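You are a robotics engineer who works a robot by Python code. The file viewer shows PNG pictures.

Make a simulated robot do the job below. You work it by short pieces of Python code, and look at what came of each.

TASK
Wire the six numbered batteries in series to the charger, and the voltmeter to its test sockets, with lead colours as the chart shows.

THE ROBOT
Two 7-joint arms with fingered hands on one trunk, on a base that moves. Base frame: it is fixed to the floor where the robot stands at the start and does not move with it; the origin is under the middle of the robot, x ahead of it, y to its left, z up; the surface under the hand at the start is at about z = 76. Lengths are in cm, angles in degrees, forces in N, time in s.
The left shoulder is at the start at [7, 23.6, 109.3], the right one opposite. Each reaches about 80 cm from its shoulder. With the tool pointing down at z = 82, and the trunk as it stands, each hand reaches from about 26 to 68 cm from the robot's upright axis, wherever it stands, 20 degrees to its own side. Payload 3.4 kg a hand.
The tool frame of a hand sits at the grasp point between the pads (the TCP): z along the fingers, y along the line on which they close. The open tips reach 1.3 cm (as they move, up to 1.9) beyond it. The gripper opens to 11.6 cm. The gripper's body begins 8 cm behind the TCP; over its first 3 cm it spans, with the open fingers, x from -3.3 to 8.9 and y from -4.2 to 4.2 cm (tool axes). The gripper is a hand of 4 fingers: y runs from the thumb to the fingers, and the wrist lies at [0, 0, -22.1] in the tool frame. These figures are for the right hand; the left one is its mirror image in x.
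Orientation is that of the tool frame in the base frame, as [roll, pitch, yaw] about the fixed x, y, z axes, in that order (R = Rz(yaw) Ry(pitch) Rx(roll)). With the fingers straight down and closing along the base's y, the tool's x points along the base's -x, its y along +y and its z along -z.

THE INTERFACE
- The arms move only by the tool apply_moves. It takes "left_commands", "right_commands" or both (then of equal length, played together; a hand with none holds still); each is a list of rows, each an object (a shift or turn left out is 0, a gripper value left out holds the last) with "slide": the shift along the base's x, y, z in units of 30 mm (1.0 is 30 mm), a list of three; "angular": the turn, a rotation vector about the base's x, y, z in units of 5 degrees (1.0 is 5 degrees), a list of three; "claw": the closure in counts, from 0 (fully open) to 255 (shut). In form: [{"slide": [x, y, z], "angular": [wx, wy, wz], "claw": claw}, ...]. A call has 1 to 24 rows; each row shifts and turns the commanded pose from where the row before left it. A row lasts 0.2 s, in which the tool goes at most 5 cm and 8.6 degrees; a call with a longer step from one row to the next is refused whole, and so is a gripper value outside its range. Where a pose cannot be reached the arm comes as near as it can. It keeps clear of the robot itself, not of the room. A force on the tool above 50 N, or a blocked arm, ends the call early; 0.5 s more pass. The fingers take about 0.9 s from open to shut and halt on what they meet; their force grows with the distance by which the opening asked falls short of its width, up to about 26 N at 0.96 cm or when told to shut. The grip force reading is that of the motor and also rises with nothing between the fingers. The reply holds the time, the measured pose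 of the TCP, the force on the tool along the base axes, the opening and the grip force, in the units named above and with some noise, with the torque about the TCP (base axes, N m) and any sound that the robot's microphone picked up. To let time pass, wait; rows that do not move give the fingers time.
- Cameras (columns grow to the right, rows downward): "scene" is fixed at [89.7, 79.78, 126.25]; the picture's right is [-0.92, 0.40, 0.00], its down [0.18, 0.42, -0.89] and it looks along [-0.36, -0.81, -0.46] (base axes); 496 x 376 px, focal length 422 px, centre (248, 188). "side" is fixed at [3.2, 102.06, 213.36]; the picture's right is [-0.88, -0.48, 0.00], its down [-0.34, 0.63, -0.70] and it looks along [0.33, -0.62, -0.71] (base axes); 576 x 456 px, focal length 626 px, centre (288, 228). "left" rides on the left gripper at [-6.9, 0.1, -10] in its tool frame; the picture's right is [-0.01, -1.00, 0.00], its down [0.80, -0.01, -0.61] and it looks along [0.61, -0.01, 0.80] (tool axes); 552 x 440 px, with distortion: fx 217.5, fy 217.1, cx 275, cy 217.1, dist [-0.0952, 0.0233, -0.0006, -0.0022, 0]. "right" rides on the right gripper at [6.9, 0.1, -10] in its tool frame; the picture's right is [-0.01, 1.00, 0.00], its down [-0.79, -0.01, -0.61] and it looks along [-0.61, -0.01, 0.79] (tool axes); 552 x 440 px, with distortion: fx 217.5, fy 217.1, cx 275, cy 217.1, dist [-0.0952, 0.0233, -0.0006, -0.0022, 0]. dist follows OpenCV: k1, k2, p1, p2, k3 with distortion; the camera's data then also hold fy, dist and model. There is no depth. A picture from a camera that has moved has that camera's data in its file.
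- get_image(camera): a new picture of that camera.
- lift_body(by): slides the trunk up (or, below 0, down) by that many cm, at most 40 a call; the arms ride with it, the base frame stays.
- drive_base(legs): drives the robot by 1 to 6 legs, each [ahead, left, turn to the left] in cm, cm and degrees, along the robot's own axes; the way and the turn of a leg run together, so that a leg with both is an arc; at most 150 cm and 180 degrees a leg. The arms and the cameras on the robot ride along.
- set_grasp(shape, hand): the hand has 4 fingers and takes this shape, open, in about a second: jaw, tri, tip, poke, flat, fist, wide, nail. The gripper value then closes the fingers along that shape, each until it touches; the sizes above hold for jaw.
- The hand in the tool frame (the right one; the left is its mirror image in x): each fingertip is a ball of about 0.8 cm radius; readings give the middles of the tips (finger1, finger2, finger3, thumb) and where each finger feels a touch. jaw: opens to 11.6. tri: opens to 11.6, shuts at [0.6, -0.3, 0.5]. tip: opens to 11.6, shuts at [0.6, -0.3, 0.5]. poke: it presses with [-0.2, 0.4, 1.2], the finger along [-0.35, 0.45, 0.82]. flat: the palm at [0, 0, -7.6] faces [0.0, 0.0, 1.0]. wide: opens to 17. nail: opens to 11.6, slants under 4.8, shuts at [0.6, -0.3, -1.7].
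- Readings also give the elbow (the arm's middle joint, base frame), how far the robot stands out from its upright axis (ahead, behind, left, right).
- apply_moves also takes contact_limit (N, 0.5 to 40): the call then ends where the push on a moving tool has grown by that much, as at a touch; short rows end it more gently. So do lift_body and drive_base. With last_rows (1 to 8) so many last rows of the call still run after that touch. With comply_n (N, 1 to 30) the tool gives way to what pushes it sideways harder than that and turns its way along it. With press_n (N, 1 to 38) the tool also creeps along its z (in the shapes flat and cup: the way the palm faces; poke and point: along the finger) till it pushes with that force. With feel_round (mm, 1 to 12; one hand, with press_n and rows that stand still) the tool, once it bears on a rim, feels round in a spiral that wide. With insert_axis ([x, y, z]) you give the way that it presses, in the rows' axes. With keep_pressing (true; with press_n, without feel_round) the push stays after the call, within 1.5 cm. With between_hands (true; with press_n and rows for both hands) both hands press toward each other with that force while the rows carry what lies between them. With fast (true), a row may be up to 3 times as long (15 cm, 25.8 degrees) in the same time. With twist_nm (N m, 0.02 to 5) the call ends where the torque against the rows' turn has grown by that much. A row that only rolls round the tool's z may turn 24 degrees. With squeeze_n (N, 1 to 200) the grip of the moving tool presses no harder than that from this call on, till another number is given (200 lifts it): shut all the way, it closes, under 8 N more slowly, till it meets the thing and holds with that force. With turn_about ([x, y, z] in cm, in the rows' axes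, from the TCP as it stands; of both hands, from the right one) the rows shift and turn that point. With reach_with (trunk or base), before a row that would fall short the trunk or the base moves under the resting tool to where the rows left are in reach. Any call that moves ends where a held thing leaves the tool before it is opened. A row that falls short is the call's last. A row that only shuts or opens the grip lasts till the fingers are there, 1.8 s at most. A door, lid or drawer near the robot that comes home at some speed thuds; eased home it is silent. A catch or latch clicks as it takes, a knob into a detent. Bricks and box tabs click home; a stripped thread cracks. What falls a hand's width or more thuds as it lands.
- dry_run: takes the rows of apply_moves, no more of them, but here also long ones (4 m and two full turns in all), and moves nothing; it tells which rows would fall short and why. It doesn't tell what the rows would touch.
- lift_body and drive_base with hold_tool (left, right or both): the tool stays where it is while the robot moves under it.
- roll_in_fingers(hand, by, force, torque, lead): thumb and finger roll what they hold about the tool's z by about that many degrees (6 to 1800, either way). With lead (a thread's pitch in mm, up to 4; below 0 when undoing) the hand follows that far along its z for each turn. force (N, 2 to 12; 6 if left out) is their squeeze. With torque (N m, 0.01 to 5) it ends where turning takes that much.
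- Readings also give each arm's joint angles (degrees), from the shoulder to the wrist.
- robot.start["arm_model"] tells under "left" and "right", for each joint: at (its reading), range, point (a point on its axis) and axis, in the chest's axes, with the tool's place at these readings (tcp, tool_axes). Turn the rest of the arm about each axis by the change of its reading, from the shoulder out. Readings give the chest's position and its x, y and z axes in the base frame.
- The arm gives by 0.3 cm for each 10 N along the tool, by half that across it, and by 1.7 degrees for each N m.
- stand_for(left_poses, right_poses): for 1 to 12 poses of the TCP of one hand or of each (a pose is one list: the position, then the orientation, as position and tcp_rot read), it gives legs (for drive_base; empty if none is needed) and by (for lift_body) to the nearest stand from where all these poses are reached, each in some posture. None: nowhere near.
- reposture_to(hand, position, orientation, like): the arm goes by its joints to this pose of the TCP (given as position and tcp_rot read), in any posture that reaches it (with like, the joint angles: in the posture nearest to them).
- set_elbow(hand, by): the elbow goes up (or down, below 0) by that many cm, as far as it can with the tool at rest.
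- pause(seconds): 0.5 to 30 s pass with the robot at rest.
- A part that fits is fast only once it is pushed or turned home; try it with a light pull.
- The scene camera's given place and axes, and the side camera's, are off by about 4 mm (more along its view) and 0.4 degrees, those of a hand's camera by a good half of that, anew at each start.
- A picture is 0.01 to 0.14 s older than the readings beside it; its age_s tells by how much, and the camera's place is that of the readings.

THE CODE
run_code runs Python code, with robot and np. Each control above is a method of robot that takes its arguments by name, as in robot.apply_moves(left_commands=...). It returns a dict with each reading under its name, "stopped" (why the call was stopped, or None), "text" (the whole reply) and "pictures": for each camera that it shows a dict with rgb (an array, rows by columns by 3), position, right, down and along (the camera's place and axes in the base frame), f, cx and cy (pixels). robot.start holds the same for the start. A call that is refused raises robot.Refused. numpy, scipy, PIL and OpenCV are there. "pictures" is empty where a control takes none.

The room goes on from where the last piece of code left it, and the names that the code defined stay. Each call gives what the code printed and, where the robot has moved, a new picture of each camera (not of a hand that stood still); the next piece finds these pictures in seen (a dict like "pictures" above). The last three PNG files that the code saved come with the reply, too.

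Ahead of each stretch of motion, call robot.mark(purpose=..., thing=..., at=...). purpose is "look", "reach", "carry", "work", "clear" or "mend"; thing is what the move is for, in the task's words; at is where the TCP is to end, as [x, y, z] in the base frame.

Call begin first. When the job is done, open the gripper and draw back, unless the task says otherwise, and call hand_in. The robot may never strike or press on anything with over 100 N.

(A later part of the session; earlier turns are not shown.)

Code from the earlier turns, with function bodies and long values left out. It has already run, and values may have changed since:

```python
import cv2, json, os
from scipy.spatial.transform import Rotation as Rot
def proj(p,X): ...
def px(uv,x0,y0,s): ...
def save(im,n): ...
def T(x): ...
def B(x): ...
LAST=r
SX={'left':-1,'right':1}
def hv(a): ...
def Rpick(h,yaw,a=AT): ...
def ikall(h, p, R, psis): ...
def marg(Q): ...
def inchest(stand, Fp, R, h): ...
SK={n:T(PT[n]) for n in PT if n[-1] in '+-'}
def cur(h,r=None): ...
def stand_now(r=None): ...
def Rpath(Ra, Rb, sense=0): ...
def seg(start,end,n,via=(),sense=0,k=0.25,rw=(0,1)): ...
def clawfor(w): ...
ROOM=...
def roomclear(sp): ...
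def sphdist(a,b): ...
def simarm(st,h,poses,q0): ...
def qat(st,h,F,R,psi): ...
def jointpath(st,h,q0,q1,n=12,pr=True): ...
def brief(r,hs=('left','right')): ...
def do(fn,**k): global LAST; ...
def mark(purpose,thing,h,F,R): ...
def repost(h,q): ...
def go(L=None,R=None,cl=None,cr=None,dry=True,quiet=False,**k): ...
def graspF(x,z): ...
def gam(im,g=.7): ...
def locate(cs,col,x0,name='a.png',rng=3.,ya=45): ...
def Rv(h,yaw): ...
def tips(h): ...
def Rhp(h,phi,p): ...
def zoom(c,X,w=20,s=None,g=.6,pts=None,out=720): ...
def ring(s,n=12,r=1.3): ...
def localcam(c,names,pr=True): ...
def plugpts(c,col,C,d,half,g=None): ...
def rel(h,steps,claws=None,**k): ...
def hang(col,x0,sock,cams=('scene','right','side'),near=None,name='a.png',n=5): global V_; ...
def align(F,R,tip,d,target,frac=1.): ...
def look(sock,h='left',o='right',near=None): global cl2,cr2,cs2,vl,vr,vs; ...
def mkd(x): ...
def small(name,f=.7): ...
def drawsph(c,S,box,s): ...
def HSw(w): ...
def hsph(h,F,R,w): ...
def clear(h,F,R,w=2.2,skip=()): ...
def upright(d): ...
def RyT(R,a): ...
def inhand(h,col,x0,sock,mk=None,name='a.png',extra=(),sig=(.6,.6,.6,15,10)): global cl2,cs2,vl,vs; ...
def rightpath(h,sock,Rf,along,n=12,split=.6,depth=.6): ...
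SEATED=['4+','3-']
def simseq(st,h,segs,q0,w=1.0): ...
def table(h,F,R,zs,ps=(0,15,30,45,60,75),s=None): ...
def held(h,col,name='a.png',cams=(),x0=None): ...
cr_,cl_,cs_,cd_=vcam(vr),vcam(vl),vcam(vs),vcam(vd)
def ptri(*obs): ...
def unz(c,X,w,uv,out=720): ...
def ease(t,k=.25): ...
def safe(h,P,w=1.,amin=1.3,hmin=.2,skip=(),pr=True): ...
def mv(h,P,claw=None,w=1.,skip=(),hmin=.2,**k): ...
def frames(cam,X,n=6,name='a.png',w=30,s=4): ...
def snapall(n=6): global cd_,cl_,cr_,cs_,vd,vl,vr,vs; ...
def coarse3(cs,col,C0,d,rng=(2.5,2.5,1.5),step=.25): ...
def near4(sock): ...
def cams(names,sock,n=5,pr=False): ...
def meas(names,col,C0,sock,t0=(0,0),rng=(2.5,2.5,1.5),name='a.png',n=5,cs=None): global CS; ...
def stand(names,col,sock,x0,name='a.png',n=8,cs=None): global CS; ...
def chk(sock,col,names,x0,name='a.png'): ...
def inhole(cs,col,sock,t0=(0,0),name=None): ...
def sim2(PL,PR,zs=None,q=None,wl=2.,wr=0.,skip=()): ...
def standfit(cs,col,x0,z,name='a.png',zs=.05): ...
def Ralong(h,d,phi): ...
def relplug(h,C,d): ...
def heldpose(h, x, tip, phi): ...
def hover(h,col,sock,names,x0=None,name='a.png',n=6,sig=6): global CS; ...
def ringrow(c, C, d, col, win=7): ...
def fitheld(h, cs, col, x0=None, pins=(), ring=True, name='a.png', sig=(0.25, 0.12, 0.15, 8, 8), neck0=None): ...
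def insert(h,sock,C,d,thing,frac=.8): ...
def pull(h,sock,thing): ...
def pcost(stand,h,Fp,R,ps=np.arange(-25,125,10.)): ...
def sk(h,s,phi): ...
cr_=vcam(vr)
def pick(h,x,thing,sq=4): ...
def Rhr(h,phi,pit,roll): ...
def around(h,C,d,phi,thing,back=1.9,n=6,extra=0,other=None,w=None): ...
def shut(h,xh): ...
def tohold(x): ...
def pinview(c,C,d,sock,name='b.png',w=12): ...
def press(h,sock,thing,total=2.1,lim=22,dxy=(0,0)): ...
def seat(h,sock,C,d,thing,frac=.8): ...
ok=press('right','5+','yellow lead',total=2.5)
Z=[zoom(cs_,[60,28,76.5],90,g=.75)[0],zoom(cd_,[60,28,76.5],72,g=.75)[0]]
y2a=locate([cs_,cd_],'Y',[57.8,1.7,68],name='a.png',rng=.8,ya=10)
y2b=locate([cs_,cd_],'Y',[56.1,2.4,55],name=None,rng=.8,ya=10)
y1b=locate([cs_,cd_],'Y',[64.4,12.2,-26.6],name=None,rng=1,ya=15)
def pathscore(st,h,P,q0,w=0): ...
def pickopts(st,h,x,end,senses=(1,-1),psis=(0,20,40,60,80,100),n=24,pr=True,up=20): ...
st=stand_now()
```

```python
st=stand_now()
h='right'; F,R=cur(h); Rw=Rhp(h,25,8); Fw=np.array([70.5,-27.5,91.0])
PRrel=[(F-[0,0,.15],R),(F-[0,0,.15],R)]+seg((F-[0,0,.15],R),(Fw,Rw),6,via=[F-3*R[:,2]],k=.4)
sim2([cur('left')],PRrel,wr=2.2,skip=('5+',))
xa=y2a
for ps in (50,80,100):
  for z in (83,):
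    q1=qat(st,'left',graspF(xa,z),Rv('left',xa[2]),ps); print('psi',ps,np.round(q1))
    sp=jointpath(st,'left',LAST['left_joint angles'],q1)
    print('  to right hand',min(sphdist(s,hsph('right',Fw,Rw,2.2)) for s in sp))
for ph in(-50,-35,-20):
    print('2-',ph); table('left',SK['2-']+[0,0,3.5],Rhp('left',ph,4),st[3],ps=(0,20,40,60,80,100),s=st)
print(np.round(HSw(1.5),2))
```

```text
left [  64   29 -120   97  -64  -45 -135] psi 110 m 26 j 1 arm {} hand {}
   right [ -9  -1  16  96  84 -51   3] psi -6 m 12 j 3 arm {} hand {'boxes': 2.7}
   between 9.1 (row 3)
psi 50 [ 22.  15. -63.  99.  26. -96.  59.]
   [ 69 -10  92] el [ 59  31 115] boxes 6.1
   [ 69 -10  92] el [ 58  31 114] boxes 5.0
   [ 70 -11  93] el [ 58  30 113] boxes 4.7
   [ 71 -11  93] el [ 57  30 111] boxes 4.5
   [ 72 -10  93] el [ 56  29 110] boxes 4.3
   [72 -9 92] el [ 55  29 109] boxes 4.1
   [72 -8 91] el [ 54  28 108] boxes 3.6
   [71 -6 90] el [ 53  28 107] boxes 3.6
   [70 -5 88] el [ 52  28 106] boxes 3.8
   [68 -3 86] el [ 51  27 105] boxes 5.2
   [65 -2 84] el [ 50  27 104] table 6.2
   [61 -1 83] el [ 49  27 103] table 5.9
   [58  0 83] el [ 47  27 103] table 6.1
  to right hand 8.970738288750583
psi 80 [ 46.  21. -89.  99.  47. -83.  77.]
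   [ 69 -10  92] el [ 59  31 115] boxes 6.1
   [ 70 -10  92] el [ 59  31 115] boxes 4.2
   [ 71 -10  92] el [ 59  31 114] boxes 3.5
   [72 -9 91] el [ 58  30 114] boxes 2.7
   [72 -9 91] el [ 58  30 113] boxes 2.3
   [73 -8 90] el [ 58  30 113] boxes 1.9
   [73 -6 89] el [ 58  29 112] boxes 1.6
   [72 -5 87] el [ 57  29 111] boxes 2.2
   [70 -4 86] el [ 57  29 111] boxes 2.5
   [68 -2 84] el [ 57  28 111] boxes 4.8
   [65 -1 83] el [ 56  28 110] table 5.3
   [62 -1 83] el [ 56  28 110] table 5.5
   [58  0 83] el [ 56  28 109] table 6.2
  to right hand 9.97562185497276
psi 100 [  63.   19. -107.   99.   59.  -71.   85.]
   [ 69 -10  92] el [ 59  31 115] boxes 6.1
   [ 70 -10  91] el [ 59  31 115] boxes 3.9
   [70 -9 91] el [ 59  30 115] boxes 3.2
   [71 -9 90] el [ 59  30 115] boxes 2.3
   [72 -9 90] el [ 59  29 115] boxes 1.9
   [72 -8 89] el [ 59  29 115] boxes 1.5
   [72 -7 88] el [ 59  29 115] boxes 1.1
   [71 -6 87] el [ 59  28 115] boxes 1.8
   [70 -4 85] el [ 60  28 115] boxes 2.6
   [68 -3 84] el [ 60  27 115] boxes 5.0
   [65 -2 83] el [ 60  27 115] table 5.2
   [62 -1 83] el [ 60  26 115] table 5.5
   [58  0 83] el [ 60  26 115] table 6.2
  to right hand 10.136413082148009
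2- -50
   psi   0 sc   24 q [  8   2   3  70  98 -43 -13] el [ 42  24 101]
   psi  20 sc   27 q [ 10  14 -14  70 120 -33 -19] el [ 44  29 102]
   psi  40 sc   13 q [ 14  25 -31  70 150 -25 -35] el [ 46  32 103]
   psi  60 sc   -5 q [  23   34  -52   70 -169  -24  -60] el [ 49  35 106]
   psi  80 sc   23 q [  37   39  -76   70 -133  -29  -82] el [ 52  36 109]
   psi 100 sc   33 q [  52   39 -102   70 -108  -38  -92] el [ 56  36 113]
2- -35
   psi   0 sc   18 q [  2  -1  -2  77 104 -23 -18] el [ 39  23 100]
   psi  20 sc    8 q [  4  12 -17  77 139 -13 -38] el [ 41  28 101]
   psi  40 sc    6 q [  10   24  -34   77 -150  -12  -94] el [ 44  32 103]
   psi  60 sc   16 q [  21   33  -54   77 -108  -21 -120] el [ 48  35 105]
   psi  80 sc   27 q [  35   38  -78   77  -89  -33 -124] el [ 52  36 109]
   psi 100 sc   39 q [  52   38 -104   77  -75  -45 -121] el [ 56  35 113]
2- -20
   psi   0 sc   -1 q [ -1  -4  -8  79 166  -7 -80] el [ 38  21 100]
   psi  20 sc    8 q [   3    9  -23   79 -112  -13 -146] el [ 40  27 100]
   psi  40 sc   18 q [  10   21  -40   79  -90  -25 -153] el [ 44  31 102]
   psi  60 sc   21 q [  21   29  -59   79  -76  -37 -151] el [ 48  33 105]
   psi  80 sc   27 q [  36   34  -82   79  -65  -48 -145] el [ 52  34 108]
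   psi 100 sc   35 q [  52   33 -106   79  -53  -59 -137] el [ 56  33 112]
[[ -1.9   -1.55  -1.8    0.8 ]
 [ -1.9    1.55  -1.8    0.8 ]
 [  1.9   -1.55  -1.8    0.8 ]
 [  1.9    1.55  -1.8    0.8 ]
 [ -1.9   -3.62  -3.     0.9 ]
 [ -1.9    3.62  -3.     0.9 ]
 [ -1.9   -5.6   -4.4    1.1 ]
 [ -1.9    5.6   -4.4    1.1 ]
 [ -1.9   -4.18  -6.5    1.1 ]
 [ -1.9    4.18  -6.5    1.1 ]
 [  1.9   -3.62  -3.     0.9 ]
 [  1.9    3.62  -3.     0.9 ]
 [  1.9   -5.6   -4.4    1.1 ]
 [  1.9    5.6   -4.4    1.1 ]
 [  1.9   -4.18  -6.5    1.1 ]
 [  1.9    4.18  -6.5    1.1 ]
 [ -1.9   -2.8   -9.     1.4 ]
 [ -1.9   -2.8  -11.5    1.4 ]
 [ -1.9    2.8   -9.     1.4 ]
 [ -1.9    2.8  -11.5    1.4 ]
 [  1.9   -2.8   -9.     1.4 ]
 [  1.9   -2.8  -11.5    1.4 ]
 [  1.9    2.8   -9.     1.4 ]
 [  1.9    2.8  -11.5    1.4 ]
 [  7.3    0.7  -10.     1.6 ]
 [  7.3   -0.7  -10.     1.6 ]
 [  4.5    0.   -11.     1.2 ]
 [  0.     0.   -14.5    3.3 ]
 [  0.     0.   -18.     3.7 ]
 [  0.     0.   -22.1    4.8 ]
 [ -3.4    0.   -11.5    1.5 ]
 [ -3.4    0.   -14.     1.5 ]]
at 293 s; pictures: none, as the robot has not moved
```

```python
h='left'
for ps in (25,40):
    q1=qat(st,h,graspF(xa,82),Rv(h,xa[2]),ps); print('psi',ps,np.round(q1))
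    sp=jointpath(st,h,LAST['left_joint angles'],q1)
    print('  to right hand',min(sphdist(s,hsph('right',Fw,Rw,2.2)) for s in sp))
    p0=(graspF(xa,82),Rv(h,xa[2])); p1=(graspF(xa,77.1),Rv(h,xa[2])); p2=(np.array([76,0,103.]),Rhr(h,-45,24,-18)); p3=(np.array([77,0.5,100.]),Rhr(h,-45,24,-18)); p4=(np.array([82,5,98.]),Rhp(h,-50,20)); p5=(SK['2-']+[0,0,5],Rhp(h,-50,18)); p6=(SK['2-']+[0,0,3.4],Rhp(h,-50,4))
    simseq(st,h,[('down',seg(p0,p1,4)),('flip',seg(p1,p2,20,via=[p1[0]+[0,0,22]],k=.05)),('stand',seg(p2,p3,4)),('aside',seg(p3,p4,6)),('lower',seg(p4,p5,6)),('press',seg(p5,p6,4))],q1)
for ph in(20,35,50):
    print('3+',ph); table('right',SK['3+']+[0,0,4.5],Rhp('right',ph,4),st[3],ps=(-20,0,20,40),s=st); print(clear('right',SK['3+']+[0,0,3.4],Rhp('right',ph,4),0))
```

```text
psi 25 [  5.   3. -45.  98.   6. -99.  42.]
   [ 69 -10  92] el [ 59  31 115] boxes 6.1
   [ 69 -12  93] el [ 58  30 113] boxes 5.8
   [ 69 -13  94] el [ 57  29 112] boxes 6.2
   [ 70 -13  95] el [ 56  28 110] boxes 6.7
   [ 70 -13  96] el [ 55  28 108] boxes 6.6
   [ 71 -13  95] el [ 53  27 107] boxes 6.7
   [ 71 -11  94] el [ 52  26 105] boxes 6.3
   [71 -9 93] el [ 50  25 104] boxes 5.8
   [70 -7 91] el [ 48  25 103] boxes 5.9
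   [68 -5 88] el [ 46  24 102] boxes 5.7
   [65 -3 86] el [ 44  24 101] boxes 6.8
   [62 -2 84] el [ 42  23 101] table 6.0
   [57  0 82] el [ 40  23 100] table 5.1
  to right hand 7.259388506756181
   down q [  5   3 -45  88   5 -90  41] psi 25..25 m 17 j 3 arm {} hand {'table': 0.2}
   flip q [ -3   0 -17 123  11 -53  60] psi 7..25 m 12 j 6 arm {} hand {'table': 1.4}
   stand q [ -4   1 -16 118  14 -48  57] psi 7..7 m 22 j 1 arm {} hand {}
   aside q [  5  12  -7 102  54 -47  48] psi 8..14 m 25 j 9 arm {} hand {}
   lower q [  8  10  -8  82  71 -37  24] psi 13..14 m 33 j 5 arm {} hand {'chart': 2.1}
   press q [  9   1   4  69  97 -44 -13] psi -2..11 m 23 j 13 arm {} hand {'chart': 2.2, 'charger': 1.5, 'boxes': 1.1}
psi 40 [ 14.  11. -56.  98.  18. -97.  52.]
   [ 69 -10  92] el [ 59  31 115] boxes 6.1
   [ 69 -11  93] el [ 58  30 114] boxes 5.3
   [ 70 -12  93] el [ 58  30 112] boxes 5.1
   [ 70 -12  94] el [ 57  29 111] boxes 5.1
   [ 71 -11  94] el [ 56  29 109] boxes 4.9
   [ 72 -10  93] el [ 55  28 108] boxes 4.8
   [72 -9 92] el [ 53  28 107] boxes 4.2
   [71 -8 90] el [ 52  27 106] boxes 4.0
   [70 -6 88] el [ 51  27 105] boxes 4.2
   [68 -4 86] el [ 49  26 104] boxes 5.2
   [65 -3 84] el [ 48  26 103] table 6.0
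   [61 -1 83] el [ 46  26 102] table 5.3
   [57  0 82] el [ 44  25 101] table 5.1
  to right hand 8.381174981510663
   down q [ 13  10 -57  88  16 -88  51] psi 40..40 m 19 j 3 arm {} hand {'table': 0.2}
   flip q [  2  15 -25 123   9 -51  77] psi 24..40 m 12 j 6 arm {} hand {'table': 1.4}
   stand q [  1  15 -24 118  11 -45  76] psi 24..24 m 22 j 2 arm {} hand {}
   aside q [ 10  31 -22 102  58 -33  63] psi 25..37 m 26 j 11 arm {} hand {}
   lower q [ 12  24 -23  82  83 -25  29] psi 33..37 m 42 j 8 arm {} hand {'chart': 2.1}
   press q [  9   8  -5  69 109 -38 -15] psi 10..30 m 30 j 16 arm {} hand {'chart': 2.2, 'charger': 1.5, 'boxes': 1.1}
3+ 20
   psi -20 sc    1 q [ -8 -22  -6  83  87 -24 -22] el [ 28 -12 102]
   psi   0 sc    6 q [ -5  -8 -19  83 107 -11 -27] el [ 28 -18 100]
   psi  20 sc    0 q [   1    4  -34   83 -146   -5 -119] el [ 30 -23 100]
   psi  40 sc   11 q [  11   15  -50   83  -96  -16 -154] el [ 33 -28 101]
{'boxes': 2.5}
3+ 35
   psi -20 sc    3 q [ -2 -20   1  80  76 -43 -13] el [ 31 -14 102]
   psi   0 sc   16 q [  0  -7 -13  80  91 -31 -11] el [ 30 -19 100]
   psi  20 sc   14 q [  4   6 -28  80 111 -20 -16] el [ 31 -25 100]
   psi  40 sc    4 q [ 12  17 -44  80 160 -11 -50] el [ 34 -30 102]
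{'boxes': 2.5}
3+ 50
   psi -20 sc    5 q [  8 -18   8  72  73 -62 -12] el [ 35 -16 102]
   psi   0 sc   17 q [  8  -5  -8  72  89 -51 -10] el [ 34 -21 101]
   psi  20 sc   29 q [ 11   6 -24  72 107 -40 -12] el [ 34 -26 101]
   psi  40 sc   25 q [ 18  17 -41  72 131 -30 -21] el [ 36 -30 103]
{'boxes': 2.5, '4-': 2.0}
at 293 s; pictures: none, as the robot has not moved
```

```python
mark('clear','yellow lead in 5+','right',Fw,Rw)
go(R=PRrel,cr=clawfor(2.2))
h='left'; q1=qat(stand_now(),h,graspF(xa,81.5),Rv(h,xa[2]),35)
mark('reach','yellow lead for 2- to 3+',h,graspF(xa,81.5),Rv(h,xa[2]))
r=repost(h,q1); brief(r,[h])
snapall(); save(cv2.resize(gam(cl_['rgb'],.7),None,fx=2,fy=2,interpolation=cv2.INTER_CUBIC),'b.png')
y2a=locate([cl_,cs_],'Y',y2a,name='a.png',rng=.6,ya=12); y2b=locate([cl_,cs_],'Y',y2b,name='c.png',rng=.6,ya=12); small('a.png'); small('c.png')
```

```text
t 294.6 stopped: None stand [ 24.61   2.01 -10.34 127.45]
  right F [ 70.58 -27.47  91.27] z [ 0.9   0.42 -0.14] w 2.18 g 0.0 f [-1.19 -0.17  0.4 ] q [-10  -2  16  98  82 -52   4] el [ 25.  -21.9 100. ]
t 297.6 stopped: None stand [ 24.62   1.99 -10.34 127.31]
  left F [57.47 -0.5  81.58] z [ 0.  0. -1.] w 2.19 g 0.0 f [ 0.47  0.27 -1.2 ] q [ 10   8 -51  98  13 -98  48] el [ 42.3  24.1 100.6]
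fit [57.88  1.76 69.25] bias -0.44 n [80, 13] rms 0.25 
fit [56.21  2.47 51.79] bias -0.50 n [68, 14] rms 0.19
at 298 s; pictures: scene, right, left, side, b.png, a.png, c.png
```

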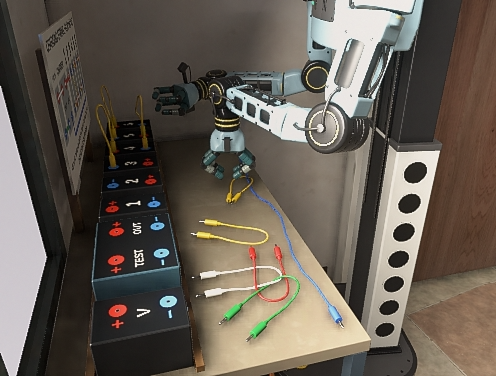

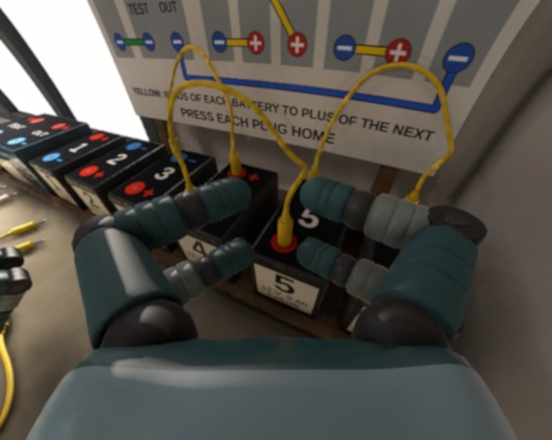

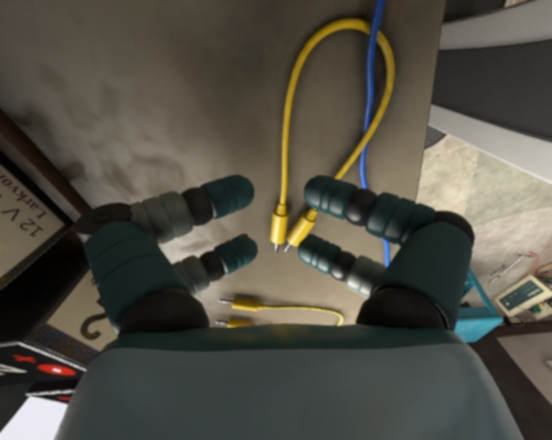

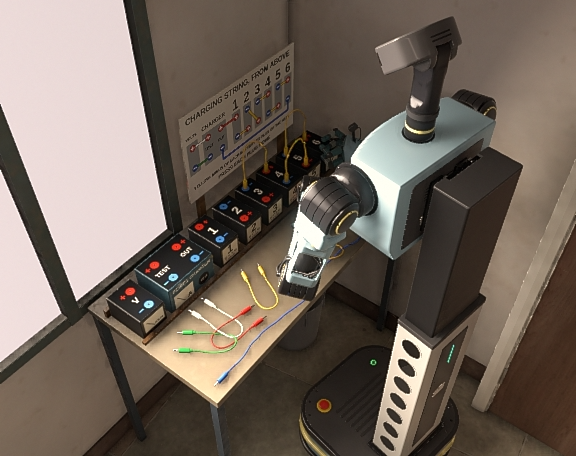

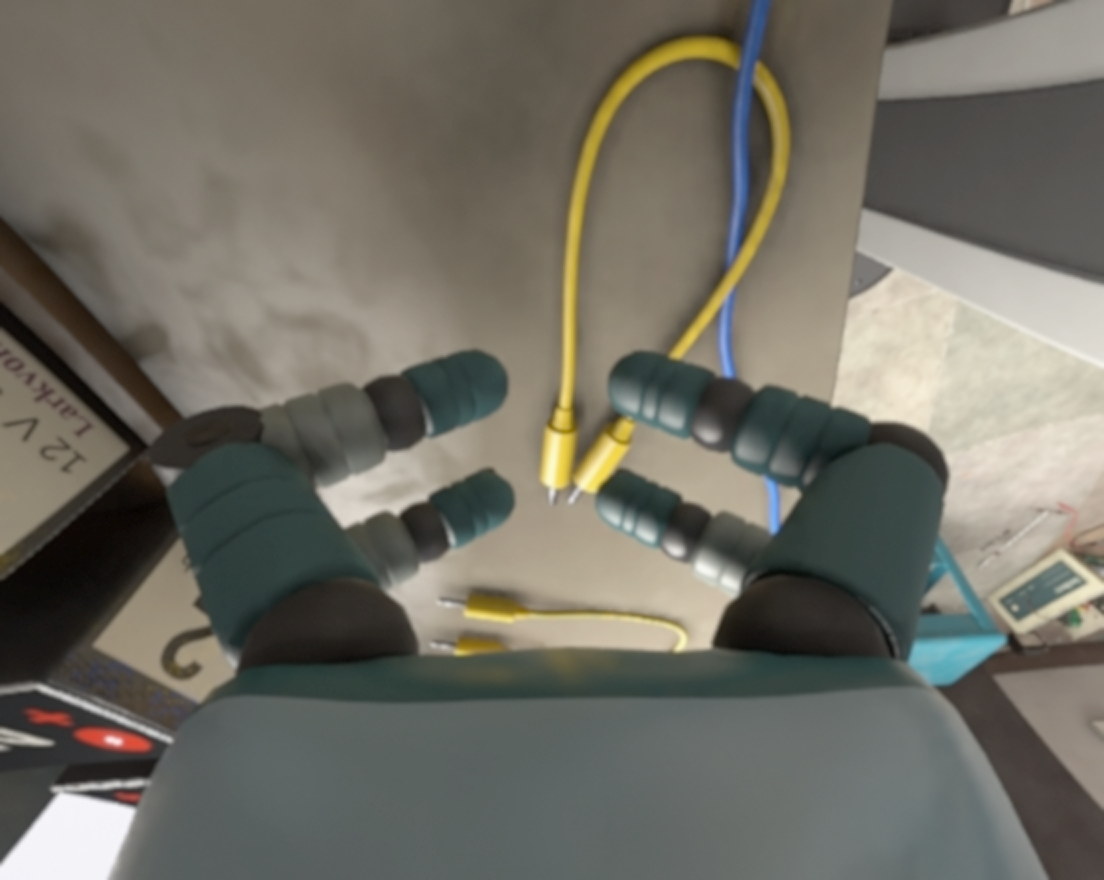

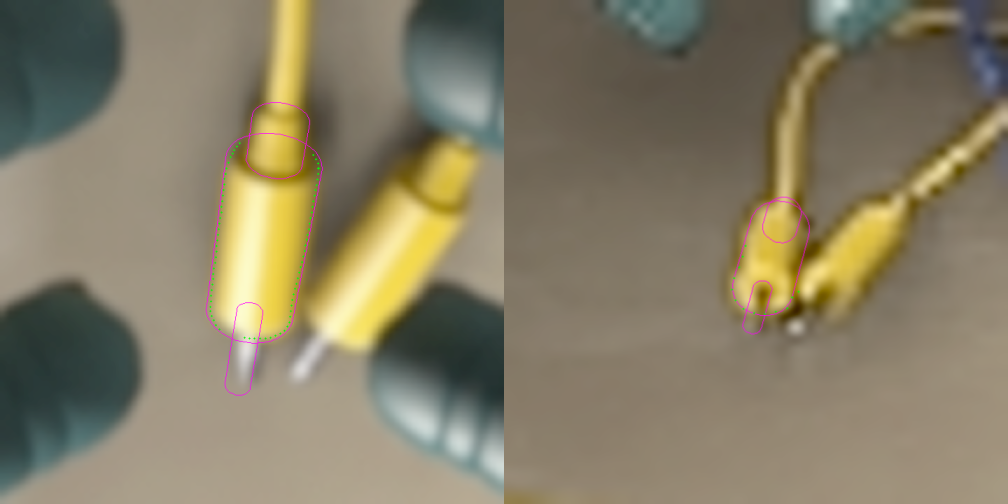

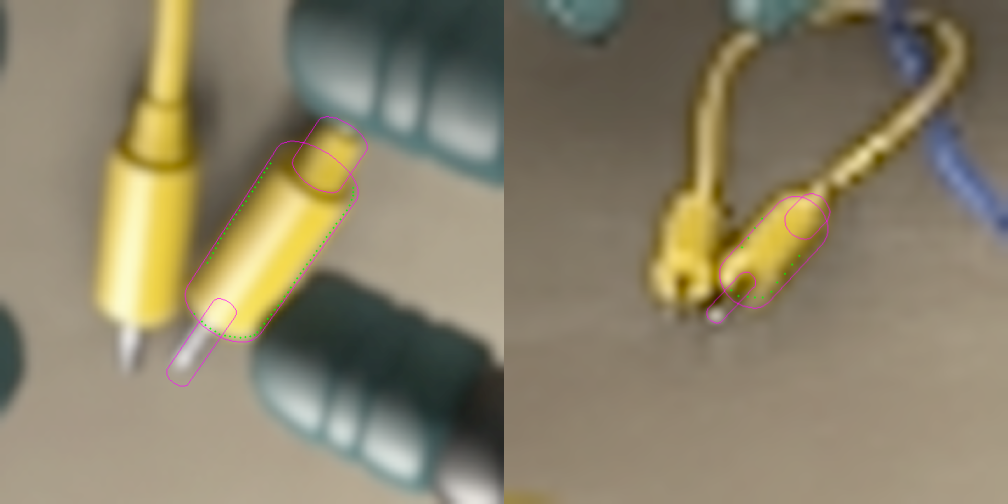

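```python
def ortho(c,x0,x1,y0,y1,z=76.3,s=40):
    # top view: up = +x, left = +y
    xs=np.arange(x1,x0,-1/s); ys=np.arange(y1,y0,-1/s); X,Y=np.meshgrid(xs,ys,indexing='ij')
    uv=proj(c,B(np.c_[X.ravel(),Y.ravel(),np.full(X.size,z)])).astype(np.float32).reshape(*X.shape,2)
    im=gam(cv2.remap(c['rgb'],uv[...,0],uv[...,1],cv2.INTER_CUBIC),.75)
    f=lambda p:(int(round((y1-p[1])*s)),int(round((x1-p[0])*s)))
    for x in range(int(np.ceil(x0/5)*5),int(x1)+1,5):
        for y in range(int(np.ceil(y0/5)*5),int(y1)+1,5):
            cv2.drawMarker(im,f((x,y)),(255,255,255),cv2.MARKER_CROSS,8,1); cv2.putText(im,'%d,%d'%(x,y),(f((x,y))[0]+3,f((x,y))[1]-3),0,.35,(255,255,255),1)
    return im,f,s
def drawtips(im,f,s,h,F,R,w,col=(255,0,255)):
    S=hsph(h,F,R,w)
    for q in S[[0,1,2,3]]: cv2.circle(im,f(q),int(q[3]*s),col,1)
    for i,j in((0,4),(1,5),(2,10),(3,11)): cv2.line(im,f(S[i]),f(S[j]),col,1)
im,f,s=ortho(cl_,45,63,-14,8,76.4)
xb=y2b.copy()
drawtips(im,f,s,'left',graspF(xb,77),Rv('left',xb[2]),1.4)
drawtips(im,f,s,'left',graspF(xb,77)-1.2*hv(xb[2]),Rv('left',xb[2]),1.2,(0,255,0))
save(im,'a.png')
```

```text
at 298 s; pictures: a.png
```

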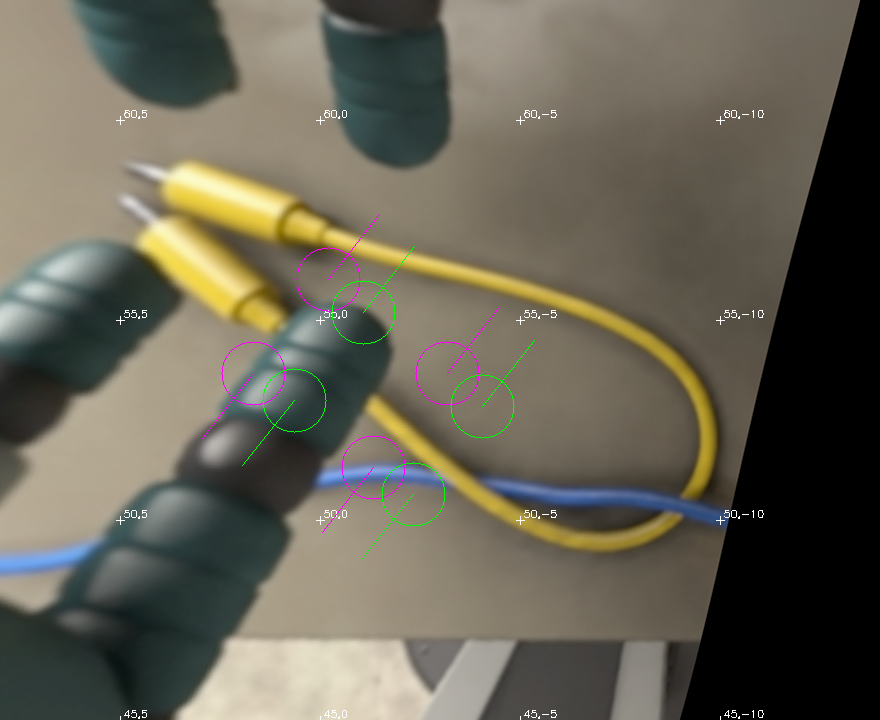

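```python
def upose(h,U,yaw,tilt):
    R=Rpick(h,yaw+180,-tilt); return np.array(U,float)-R@np.array([3.8*SX[h],0,0]),R
h='left'; Ug=np.array([53.4,-.95,77.08]); Fg,Rg=upose(h,Ug,52,22)
print(Fg,Rg[:,2])
P=seg(cur(h),(Fg,Rg),8,via=[Fg+[0,0,3],Fg+[0,0,1.5]],k=.4,rw=(0,.7))
sim2(P,[cur('right')],wl=1.6,wr=2.2)
im,f,s=ortho(cl_,45,63,-14,8,76.5); drawtips(im,f,s,h,Fg,Rg,1.6); save(im,'a.png')
p2=(np.array([76,0,103.]),Rhr(h,-45,24,-18))
simseq(stand_now(),h,[('down',P),('flip',seg((Fg,Rg),p2,20,via=[Fg+[0,0,22]],k=.05))],LAST['left_joint angles'])
```

```text
[55.57  1.83 78.5 ] [ 0.23  0.3  -0.93]
   left [  15    9  -71   90    0 -101   41] psi 47 m 11 j 5 arm {} hand {'table': 0.2}
   right [ -9  -2  16  96  83 -52   3] psi -7 m 21 j 0 arm {} hand {}
   between 14.8 (row 0)
   down q [  15    9  -71   90    0 -101   41] psi 35..47 m 11 j 5 arm {} hand {'table': 0.2}
   flip q [  4  19 -27 123   9 -50  83] psi 29..47 m 9 j 6 arm {} hand {'table': 1.3}
at 298 s; pictures: a.png
```

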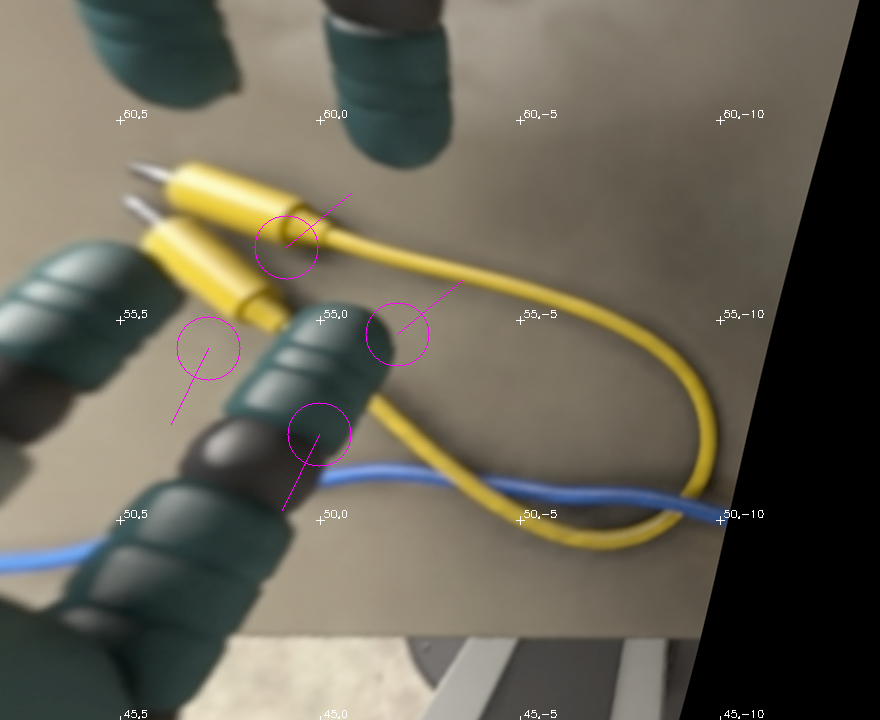

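```python
h='left'; th='yellow lead for 2- to 3+'
mark('reach',th,h,Fg,Rg); go(L=P,cl=clawfor(1.6))
r=do('apply_moves',**{h+'_commands':[{},{},{},{'claw':255},{'claw':255},{},{}]},press_n=4.,squeeze_n=200); brief(r,[h]); tips(h)
F,R=cur(h); print('U',F+R@np.array([3.8*SX[h],0,0]))
mark('carry',th,h,F+[0,0,4],R)
rel(h,[[0,0,.5],[0,0,.8],[0,0,1.1],[0,0,1.1],[0,0,.7]]); tips(h)
snapall(); save(cv2.resize(gam(cl_['rgb'],.7),None,fx=2,fy=2,interpolation=cv2.INTER_CUBIC),'b.png')
save(np.hstack([zoom(cs_,[55,0,79],45,g=.75)[0],zoom(cr_,[55,0,79],60,g=.75)[0]]),'c.png')
```

```text
Traceback (most recent call last):
  File "code172", line 2, in <module>
    mark('reach',th,h,Fg,Rg); go(L=P,cl=clawfor(1.6))
                              ~~^^^^^^^^^^^^^^^^^^^^^
  File "code25", line 13, in go
    r=do('apply_moves',**args,**k)
  File "code16", line 12, in do
    LAST=getattr(robot,fn)(**k); return LAST
Refused: row 3 steps farther than a row can; nothing moved
at 298 s; pictures: scene, side
```

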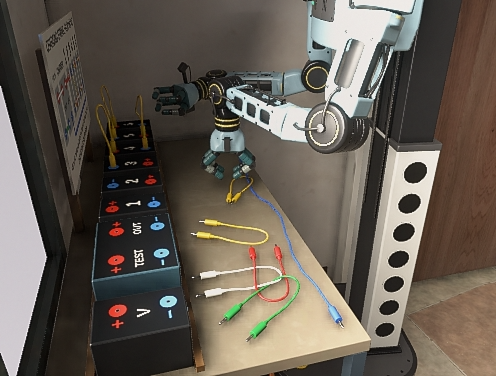

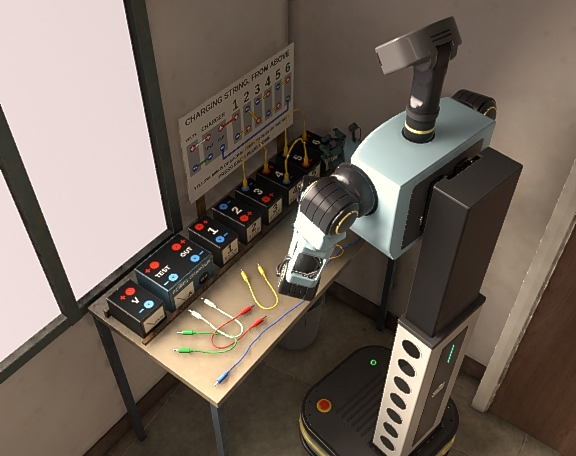

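```python
h='left'; th='yellow lead for 2- to 3+'
P=seg(cur(h),(Fg,Rg),9,via=[Fg+[0,0,3],Fg+[0,0,1.5]],k=.3,rw=(0,.78))
print('min U z',[round((p[0]+p[1]@np.array([3.8*SX[h],0,0]))[2],1) for p in P])
mark('reach',th,h,Fg,Rg); go(L=P,cl=clawfor(1.6))
r=do('apply_moves',**{h+'_commands':[{},{},{},{'claw':255},{'claw':255},{},{}]},press_n=4.,squeeze_n=200); brief(r,[h]); tips(h)
F,R=cur(h); print('U',F+R@np.array([3.8*SX[h],0,0]))
mark('carry',th,h,F+[0,0,4],R)
rel(h,[[0,0,.5],[0,0,.8],[0,0,1.1],[0,0,1.1],[0,0,.7]]); tips(h)
snapall(); save(cv2.resize(gam(cl_['rgb'],.7),None,fx=2,fy=2,interpolation=cv2.INTER_CUBIC),'b.png')
save(np.hstack([zoom(cs_,[55,0,79],45,g=.75)[0],zoom(cr_,[55,0,79],60,g=.75)[0]]),'c.png')
```

```text
min U z [np.float64(81.5), np.float64(81.2), np.float64(80.7), np.float64(80.0), np.float64(79.1), np.float64(78.3), np.float64(77.6), np.float64(77.2), np.float64(77.1)]
t 300.0 stopped: None stand [ 24.61   1.99 -10.34 127.31]
  left F [55.44  1.95 78.63] z [ 0.22  0.29 -0.93] w 1.6 g 0.0 f [-0.75  0.29 -0.1 ] q [  14    8  -70   90   -1 -102   39] el [ 43.1  24.1 100.8]
t 302.1 stopped: None stand [ 24.57   1.97 -10.34 127.31]
  left F [55.52  1.9  78.38] z [ 0.23  0.29 -0.93] w 0.0 g 5.9 f [-0.16 -0.16  4.08] q [  14    9  -70   90   -1 -101   39] el [ 42.8  24.2 101. ]
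    left_touch : [[-2.15, 0.34, -1.12], None, None, [-2.06, -0.15, -1.29]]
   tips [[-1.9, 0.76, -1.81], [1.93, 0.63, -1.74], [1.87, -0.43, -1.68], [-1.86, -0.66, -1.79]] touch [[-2.15, 0.34, -1.12], None, None, [-2.06, -0.15, -1.29]]
U [53.33 -0.88 76.98]
t 303.7 stopped: None stand [ 24.61   2.   -10.34 127.31]
  left F [55.46  2.16 82.67] z [ 0.23  0.29 -0.93] w 0.0 g 11.3 f [ 1.41  0.   -0.8 ] q [  14   10  -68   99    0 -109   38] el [ 43.5  24.6 100.8]
   tips [[-1.92, 0.78, -1.68], [1.84, 0.48, -1.72], [1.87, -0.43, -1.68], [-1.84, -0.63, -1.7]] touch None
at 304 s; pictures: scene, left, side, b.png, c.png
```

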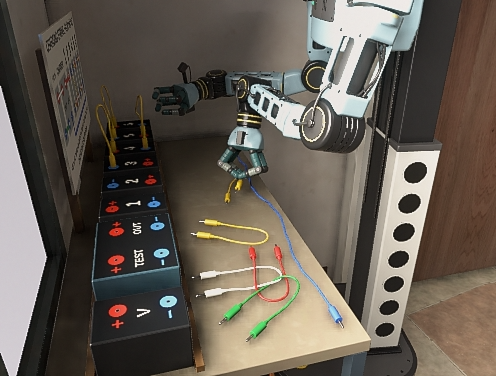

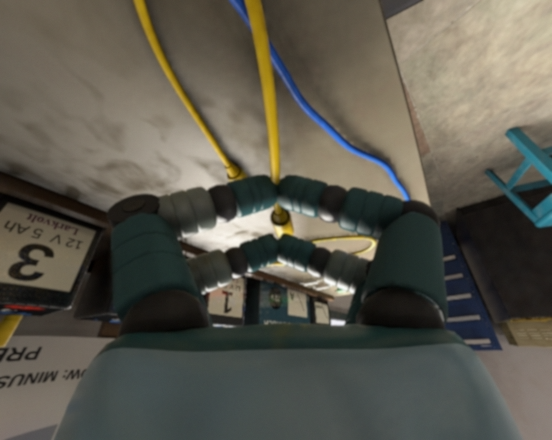

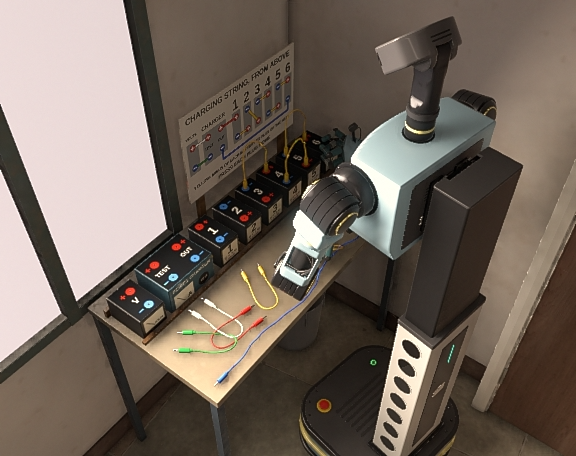

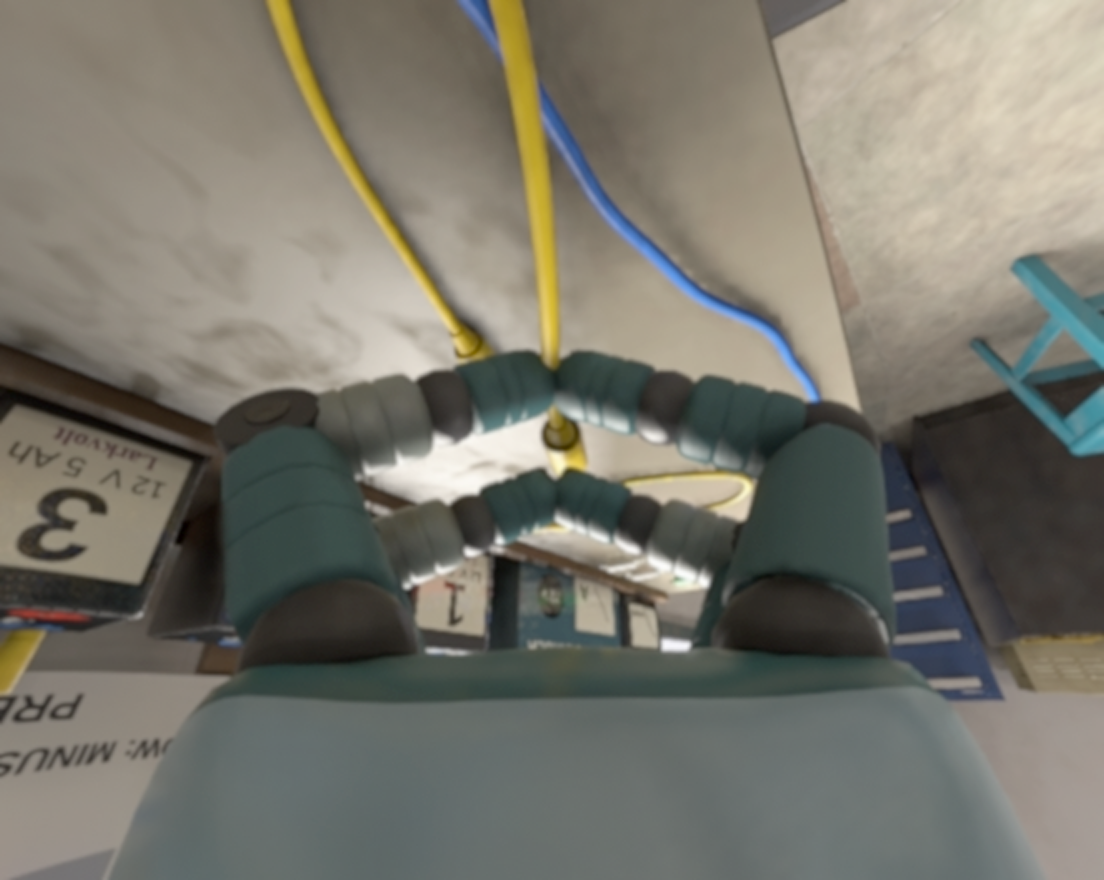

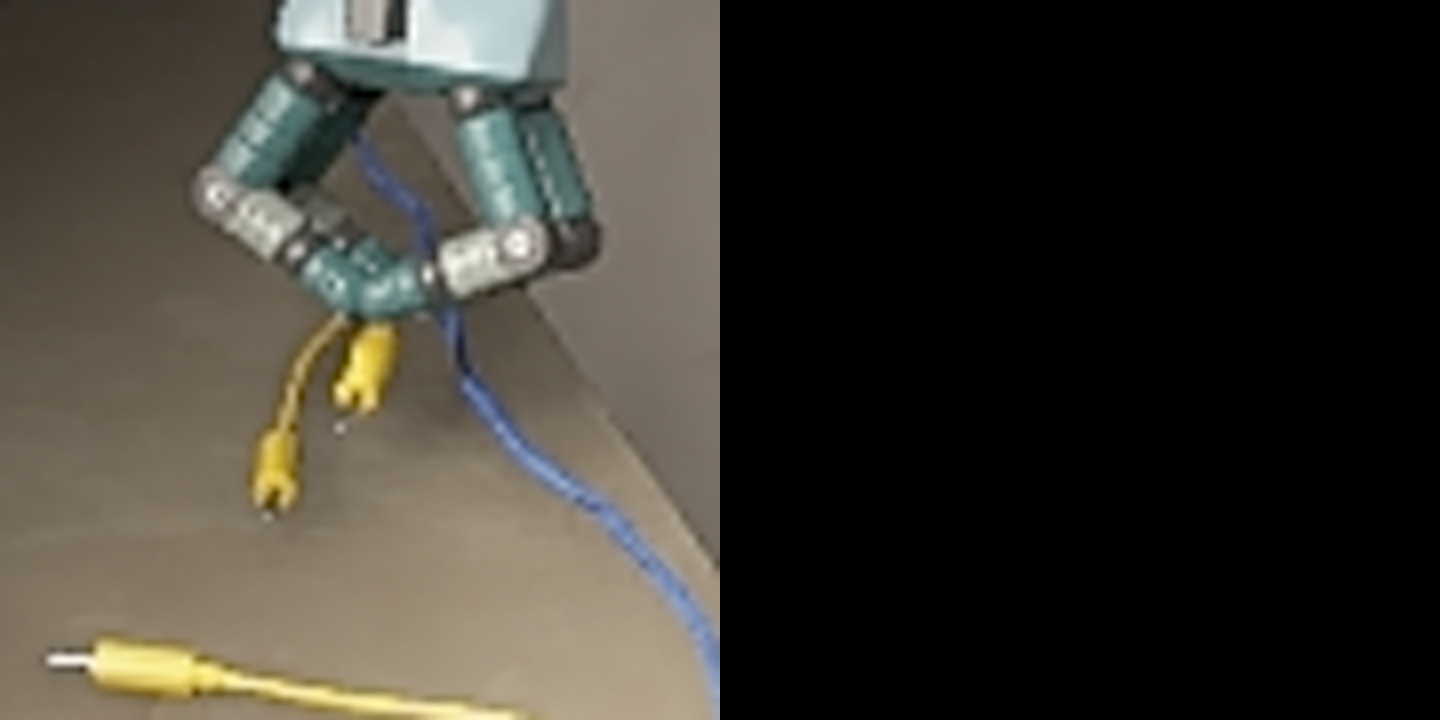

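```python
h='left'; F,R=cur(h)
p1=(np.array([64,-.5,102.]),Rhr(h,-58,26,-12))
P=seg((F,R),p1,18,via=[F+[1,-2,16]],k=.15)
sim2(P,[cur('right')],wl=0,wr=2.2)
mark('carry',th,h,*p1); go(L=P); tips(h)
snapall(); save(cv2.resize(gam(cl_['rgb'],.7),None,fx=1.5,fy=1.5,interpolation=cv2.INTER_CUBIC),'b.png')
save(np.hstack([zoom(cs_,[61,-2,89],90,g=.75)[0],zoom(cd_,[58,-2,82],72,g=.75)[0]]),'c.png')
```

```text
left [-12  27 -28 140  18 -50  77] psi 31 m 1 j 6 arm {} hand {}
   right [ -9  -2  16  97  82 -52   3] psi -7 m 21 j 0 arm {} hand {}
   between 16.3 (row 0)
t 308.1 stopped: None stand [ 24.55   2.09 -10.34 127.32]
  left F [ 64.04  -0.77 101.88] z [ 0.55 -0.71 -0.43] w 0.0 g 11.7 f [-0.56 -0.28 -0.2 ] q [-11  28 -30 140  17 -50  80] el [ 35.4  35.9 102.6]
   tips [[-1.94, 0.74, -1.85], [1.84, 0.48, -1.72], [1.87, -0.43, -1.68], [-1.9, -0.49, -1.86]] touch None
at 309 s; pictures: scene, left, side, b.png, c.png
```

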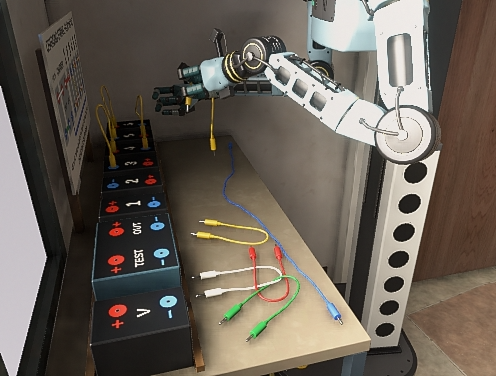

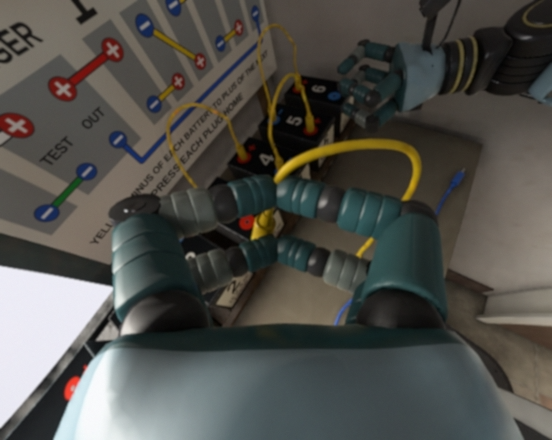

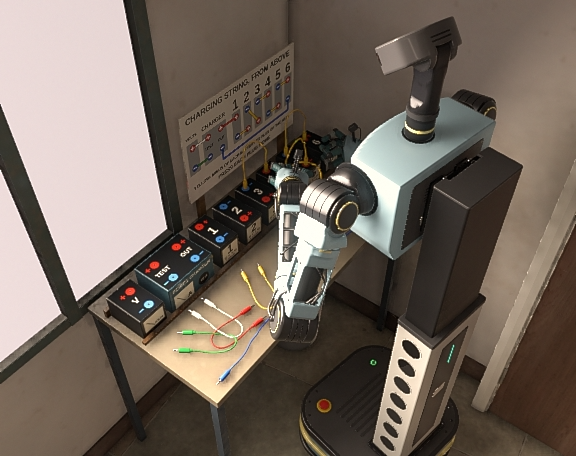

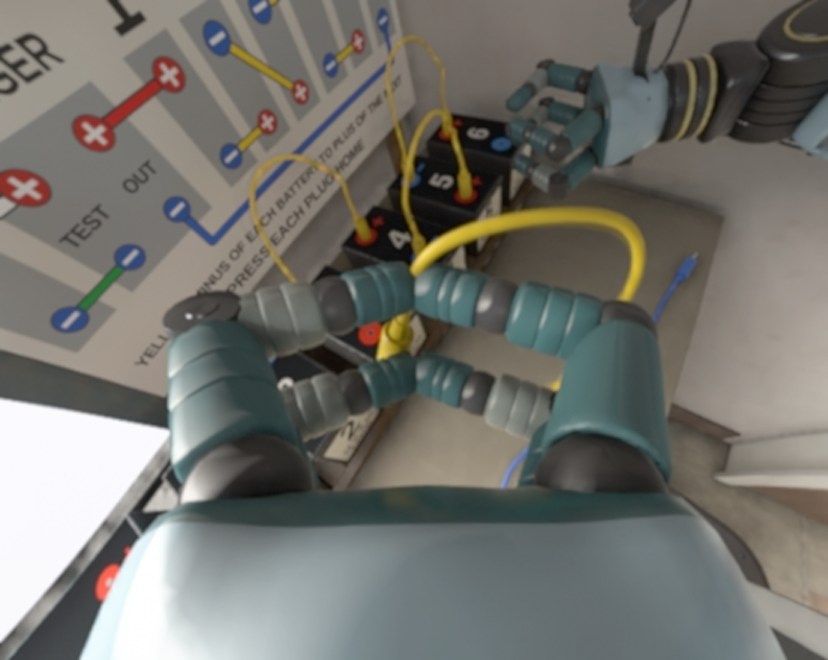

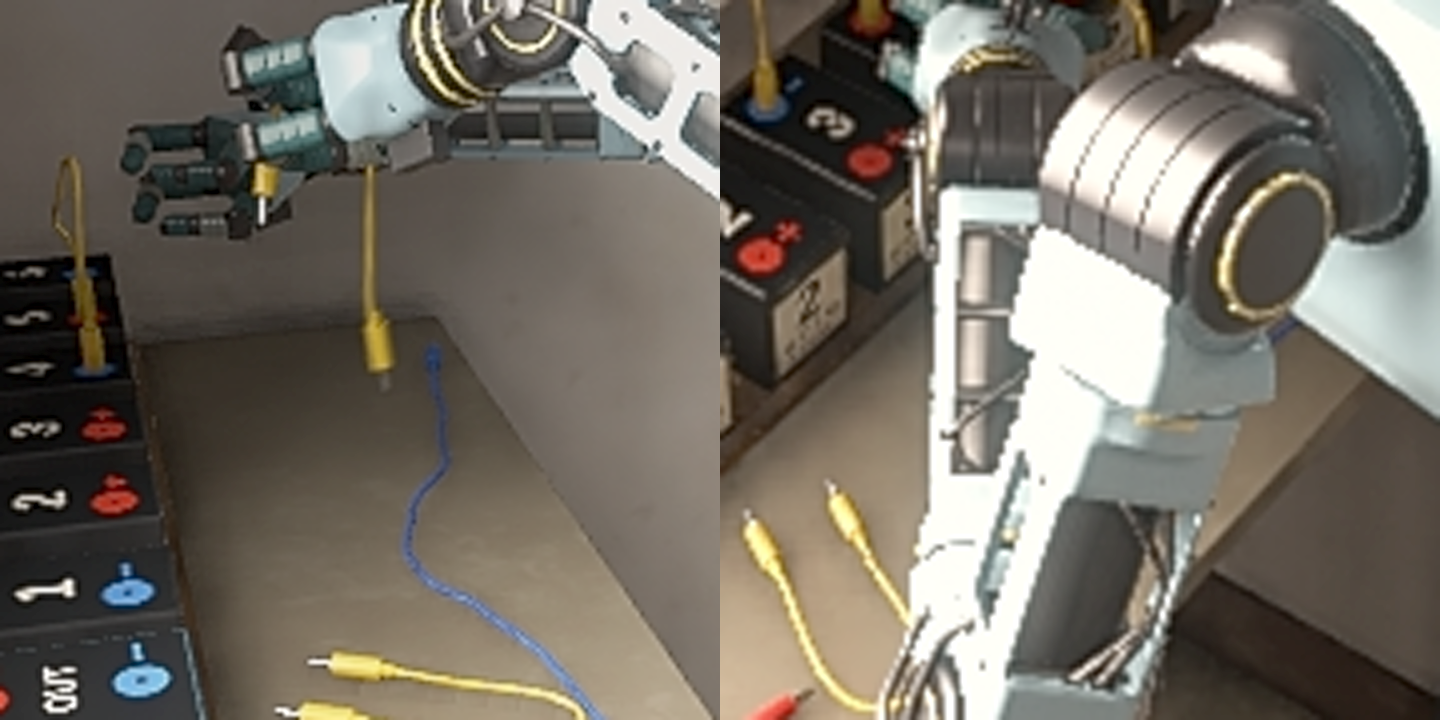

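```python
im,o=zoom(cl_,[60,-4,89],50,g=.7); print(o); im2,o2=zoom(cs_,[59,-3,88],25,g=.7); print(o2); save(np.hstack([im[:700,:700],im2[:700,:700]]),'a.png')
F,R=cur('left'); print(F)
# ray from the scene camera through the plug centre
u=px((378,343),*zoom(cs_,[61,-2,89],90)[1]); print(u)
print(ptri((cs_,u),(cl_,np.array([362,252.]))))
```

```text
(297, 228, 7)
(194, 123, 14)
[ 64.04  -0.77 101.88]
[216.12 141.38]
(array([59.28, -7.62, 88.02]), [[-2.0, -0.1], [3.7, 2.8]])
at 309 s; pictures: a.png
```

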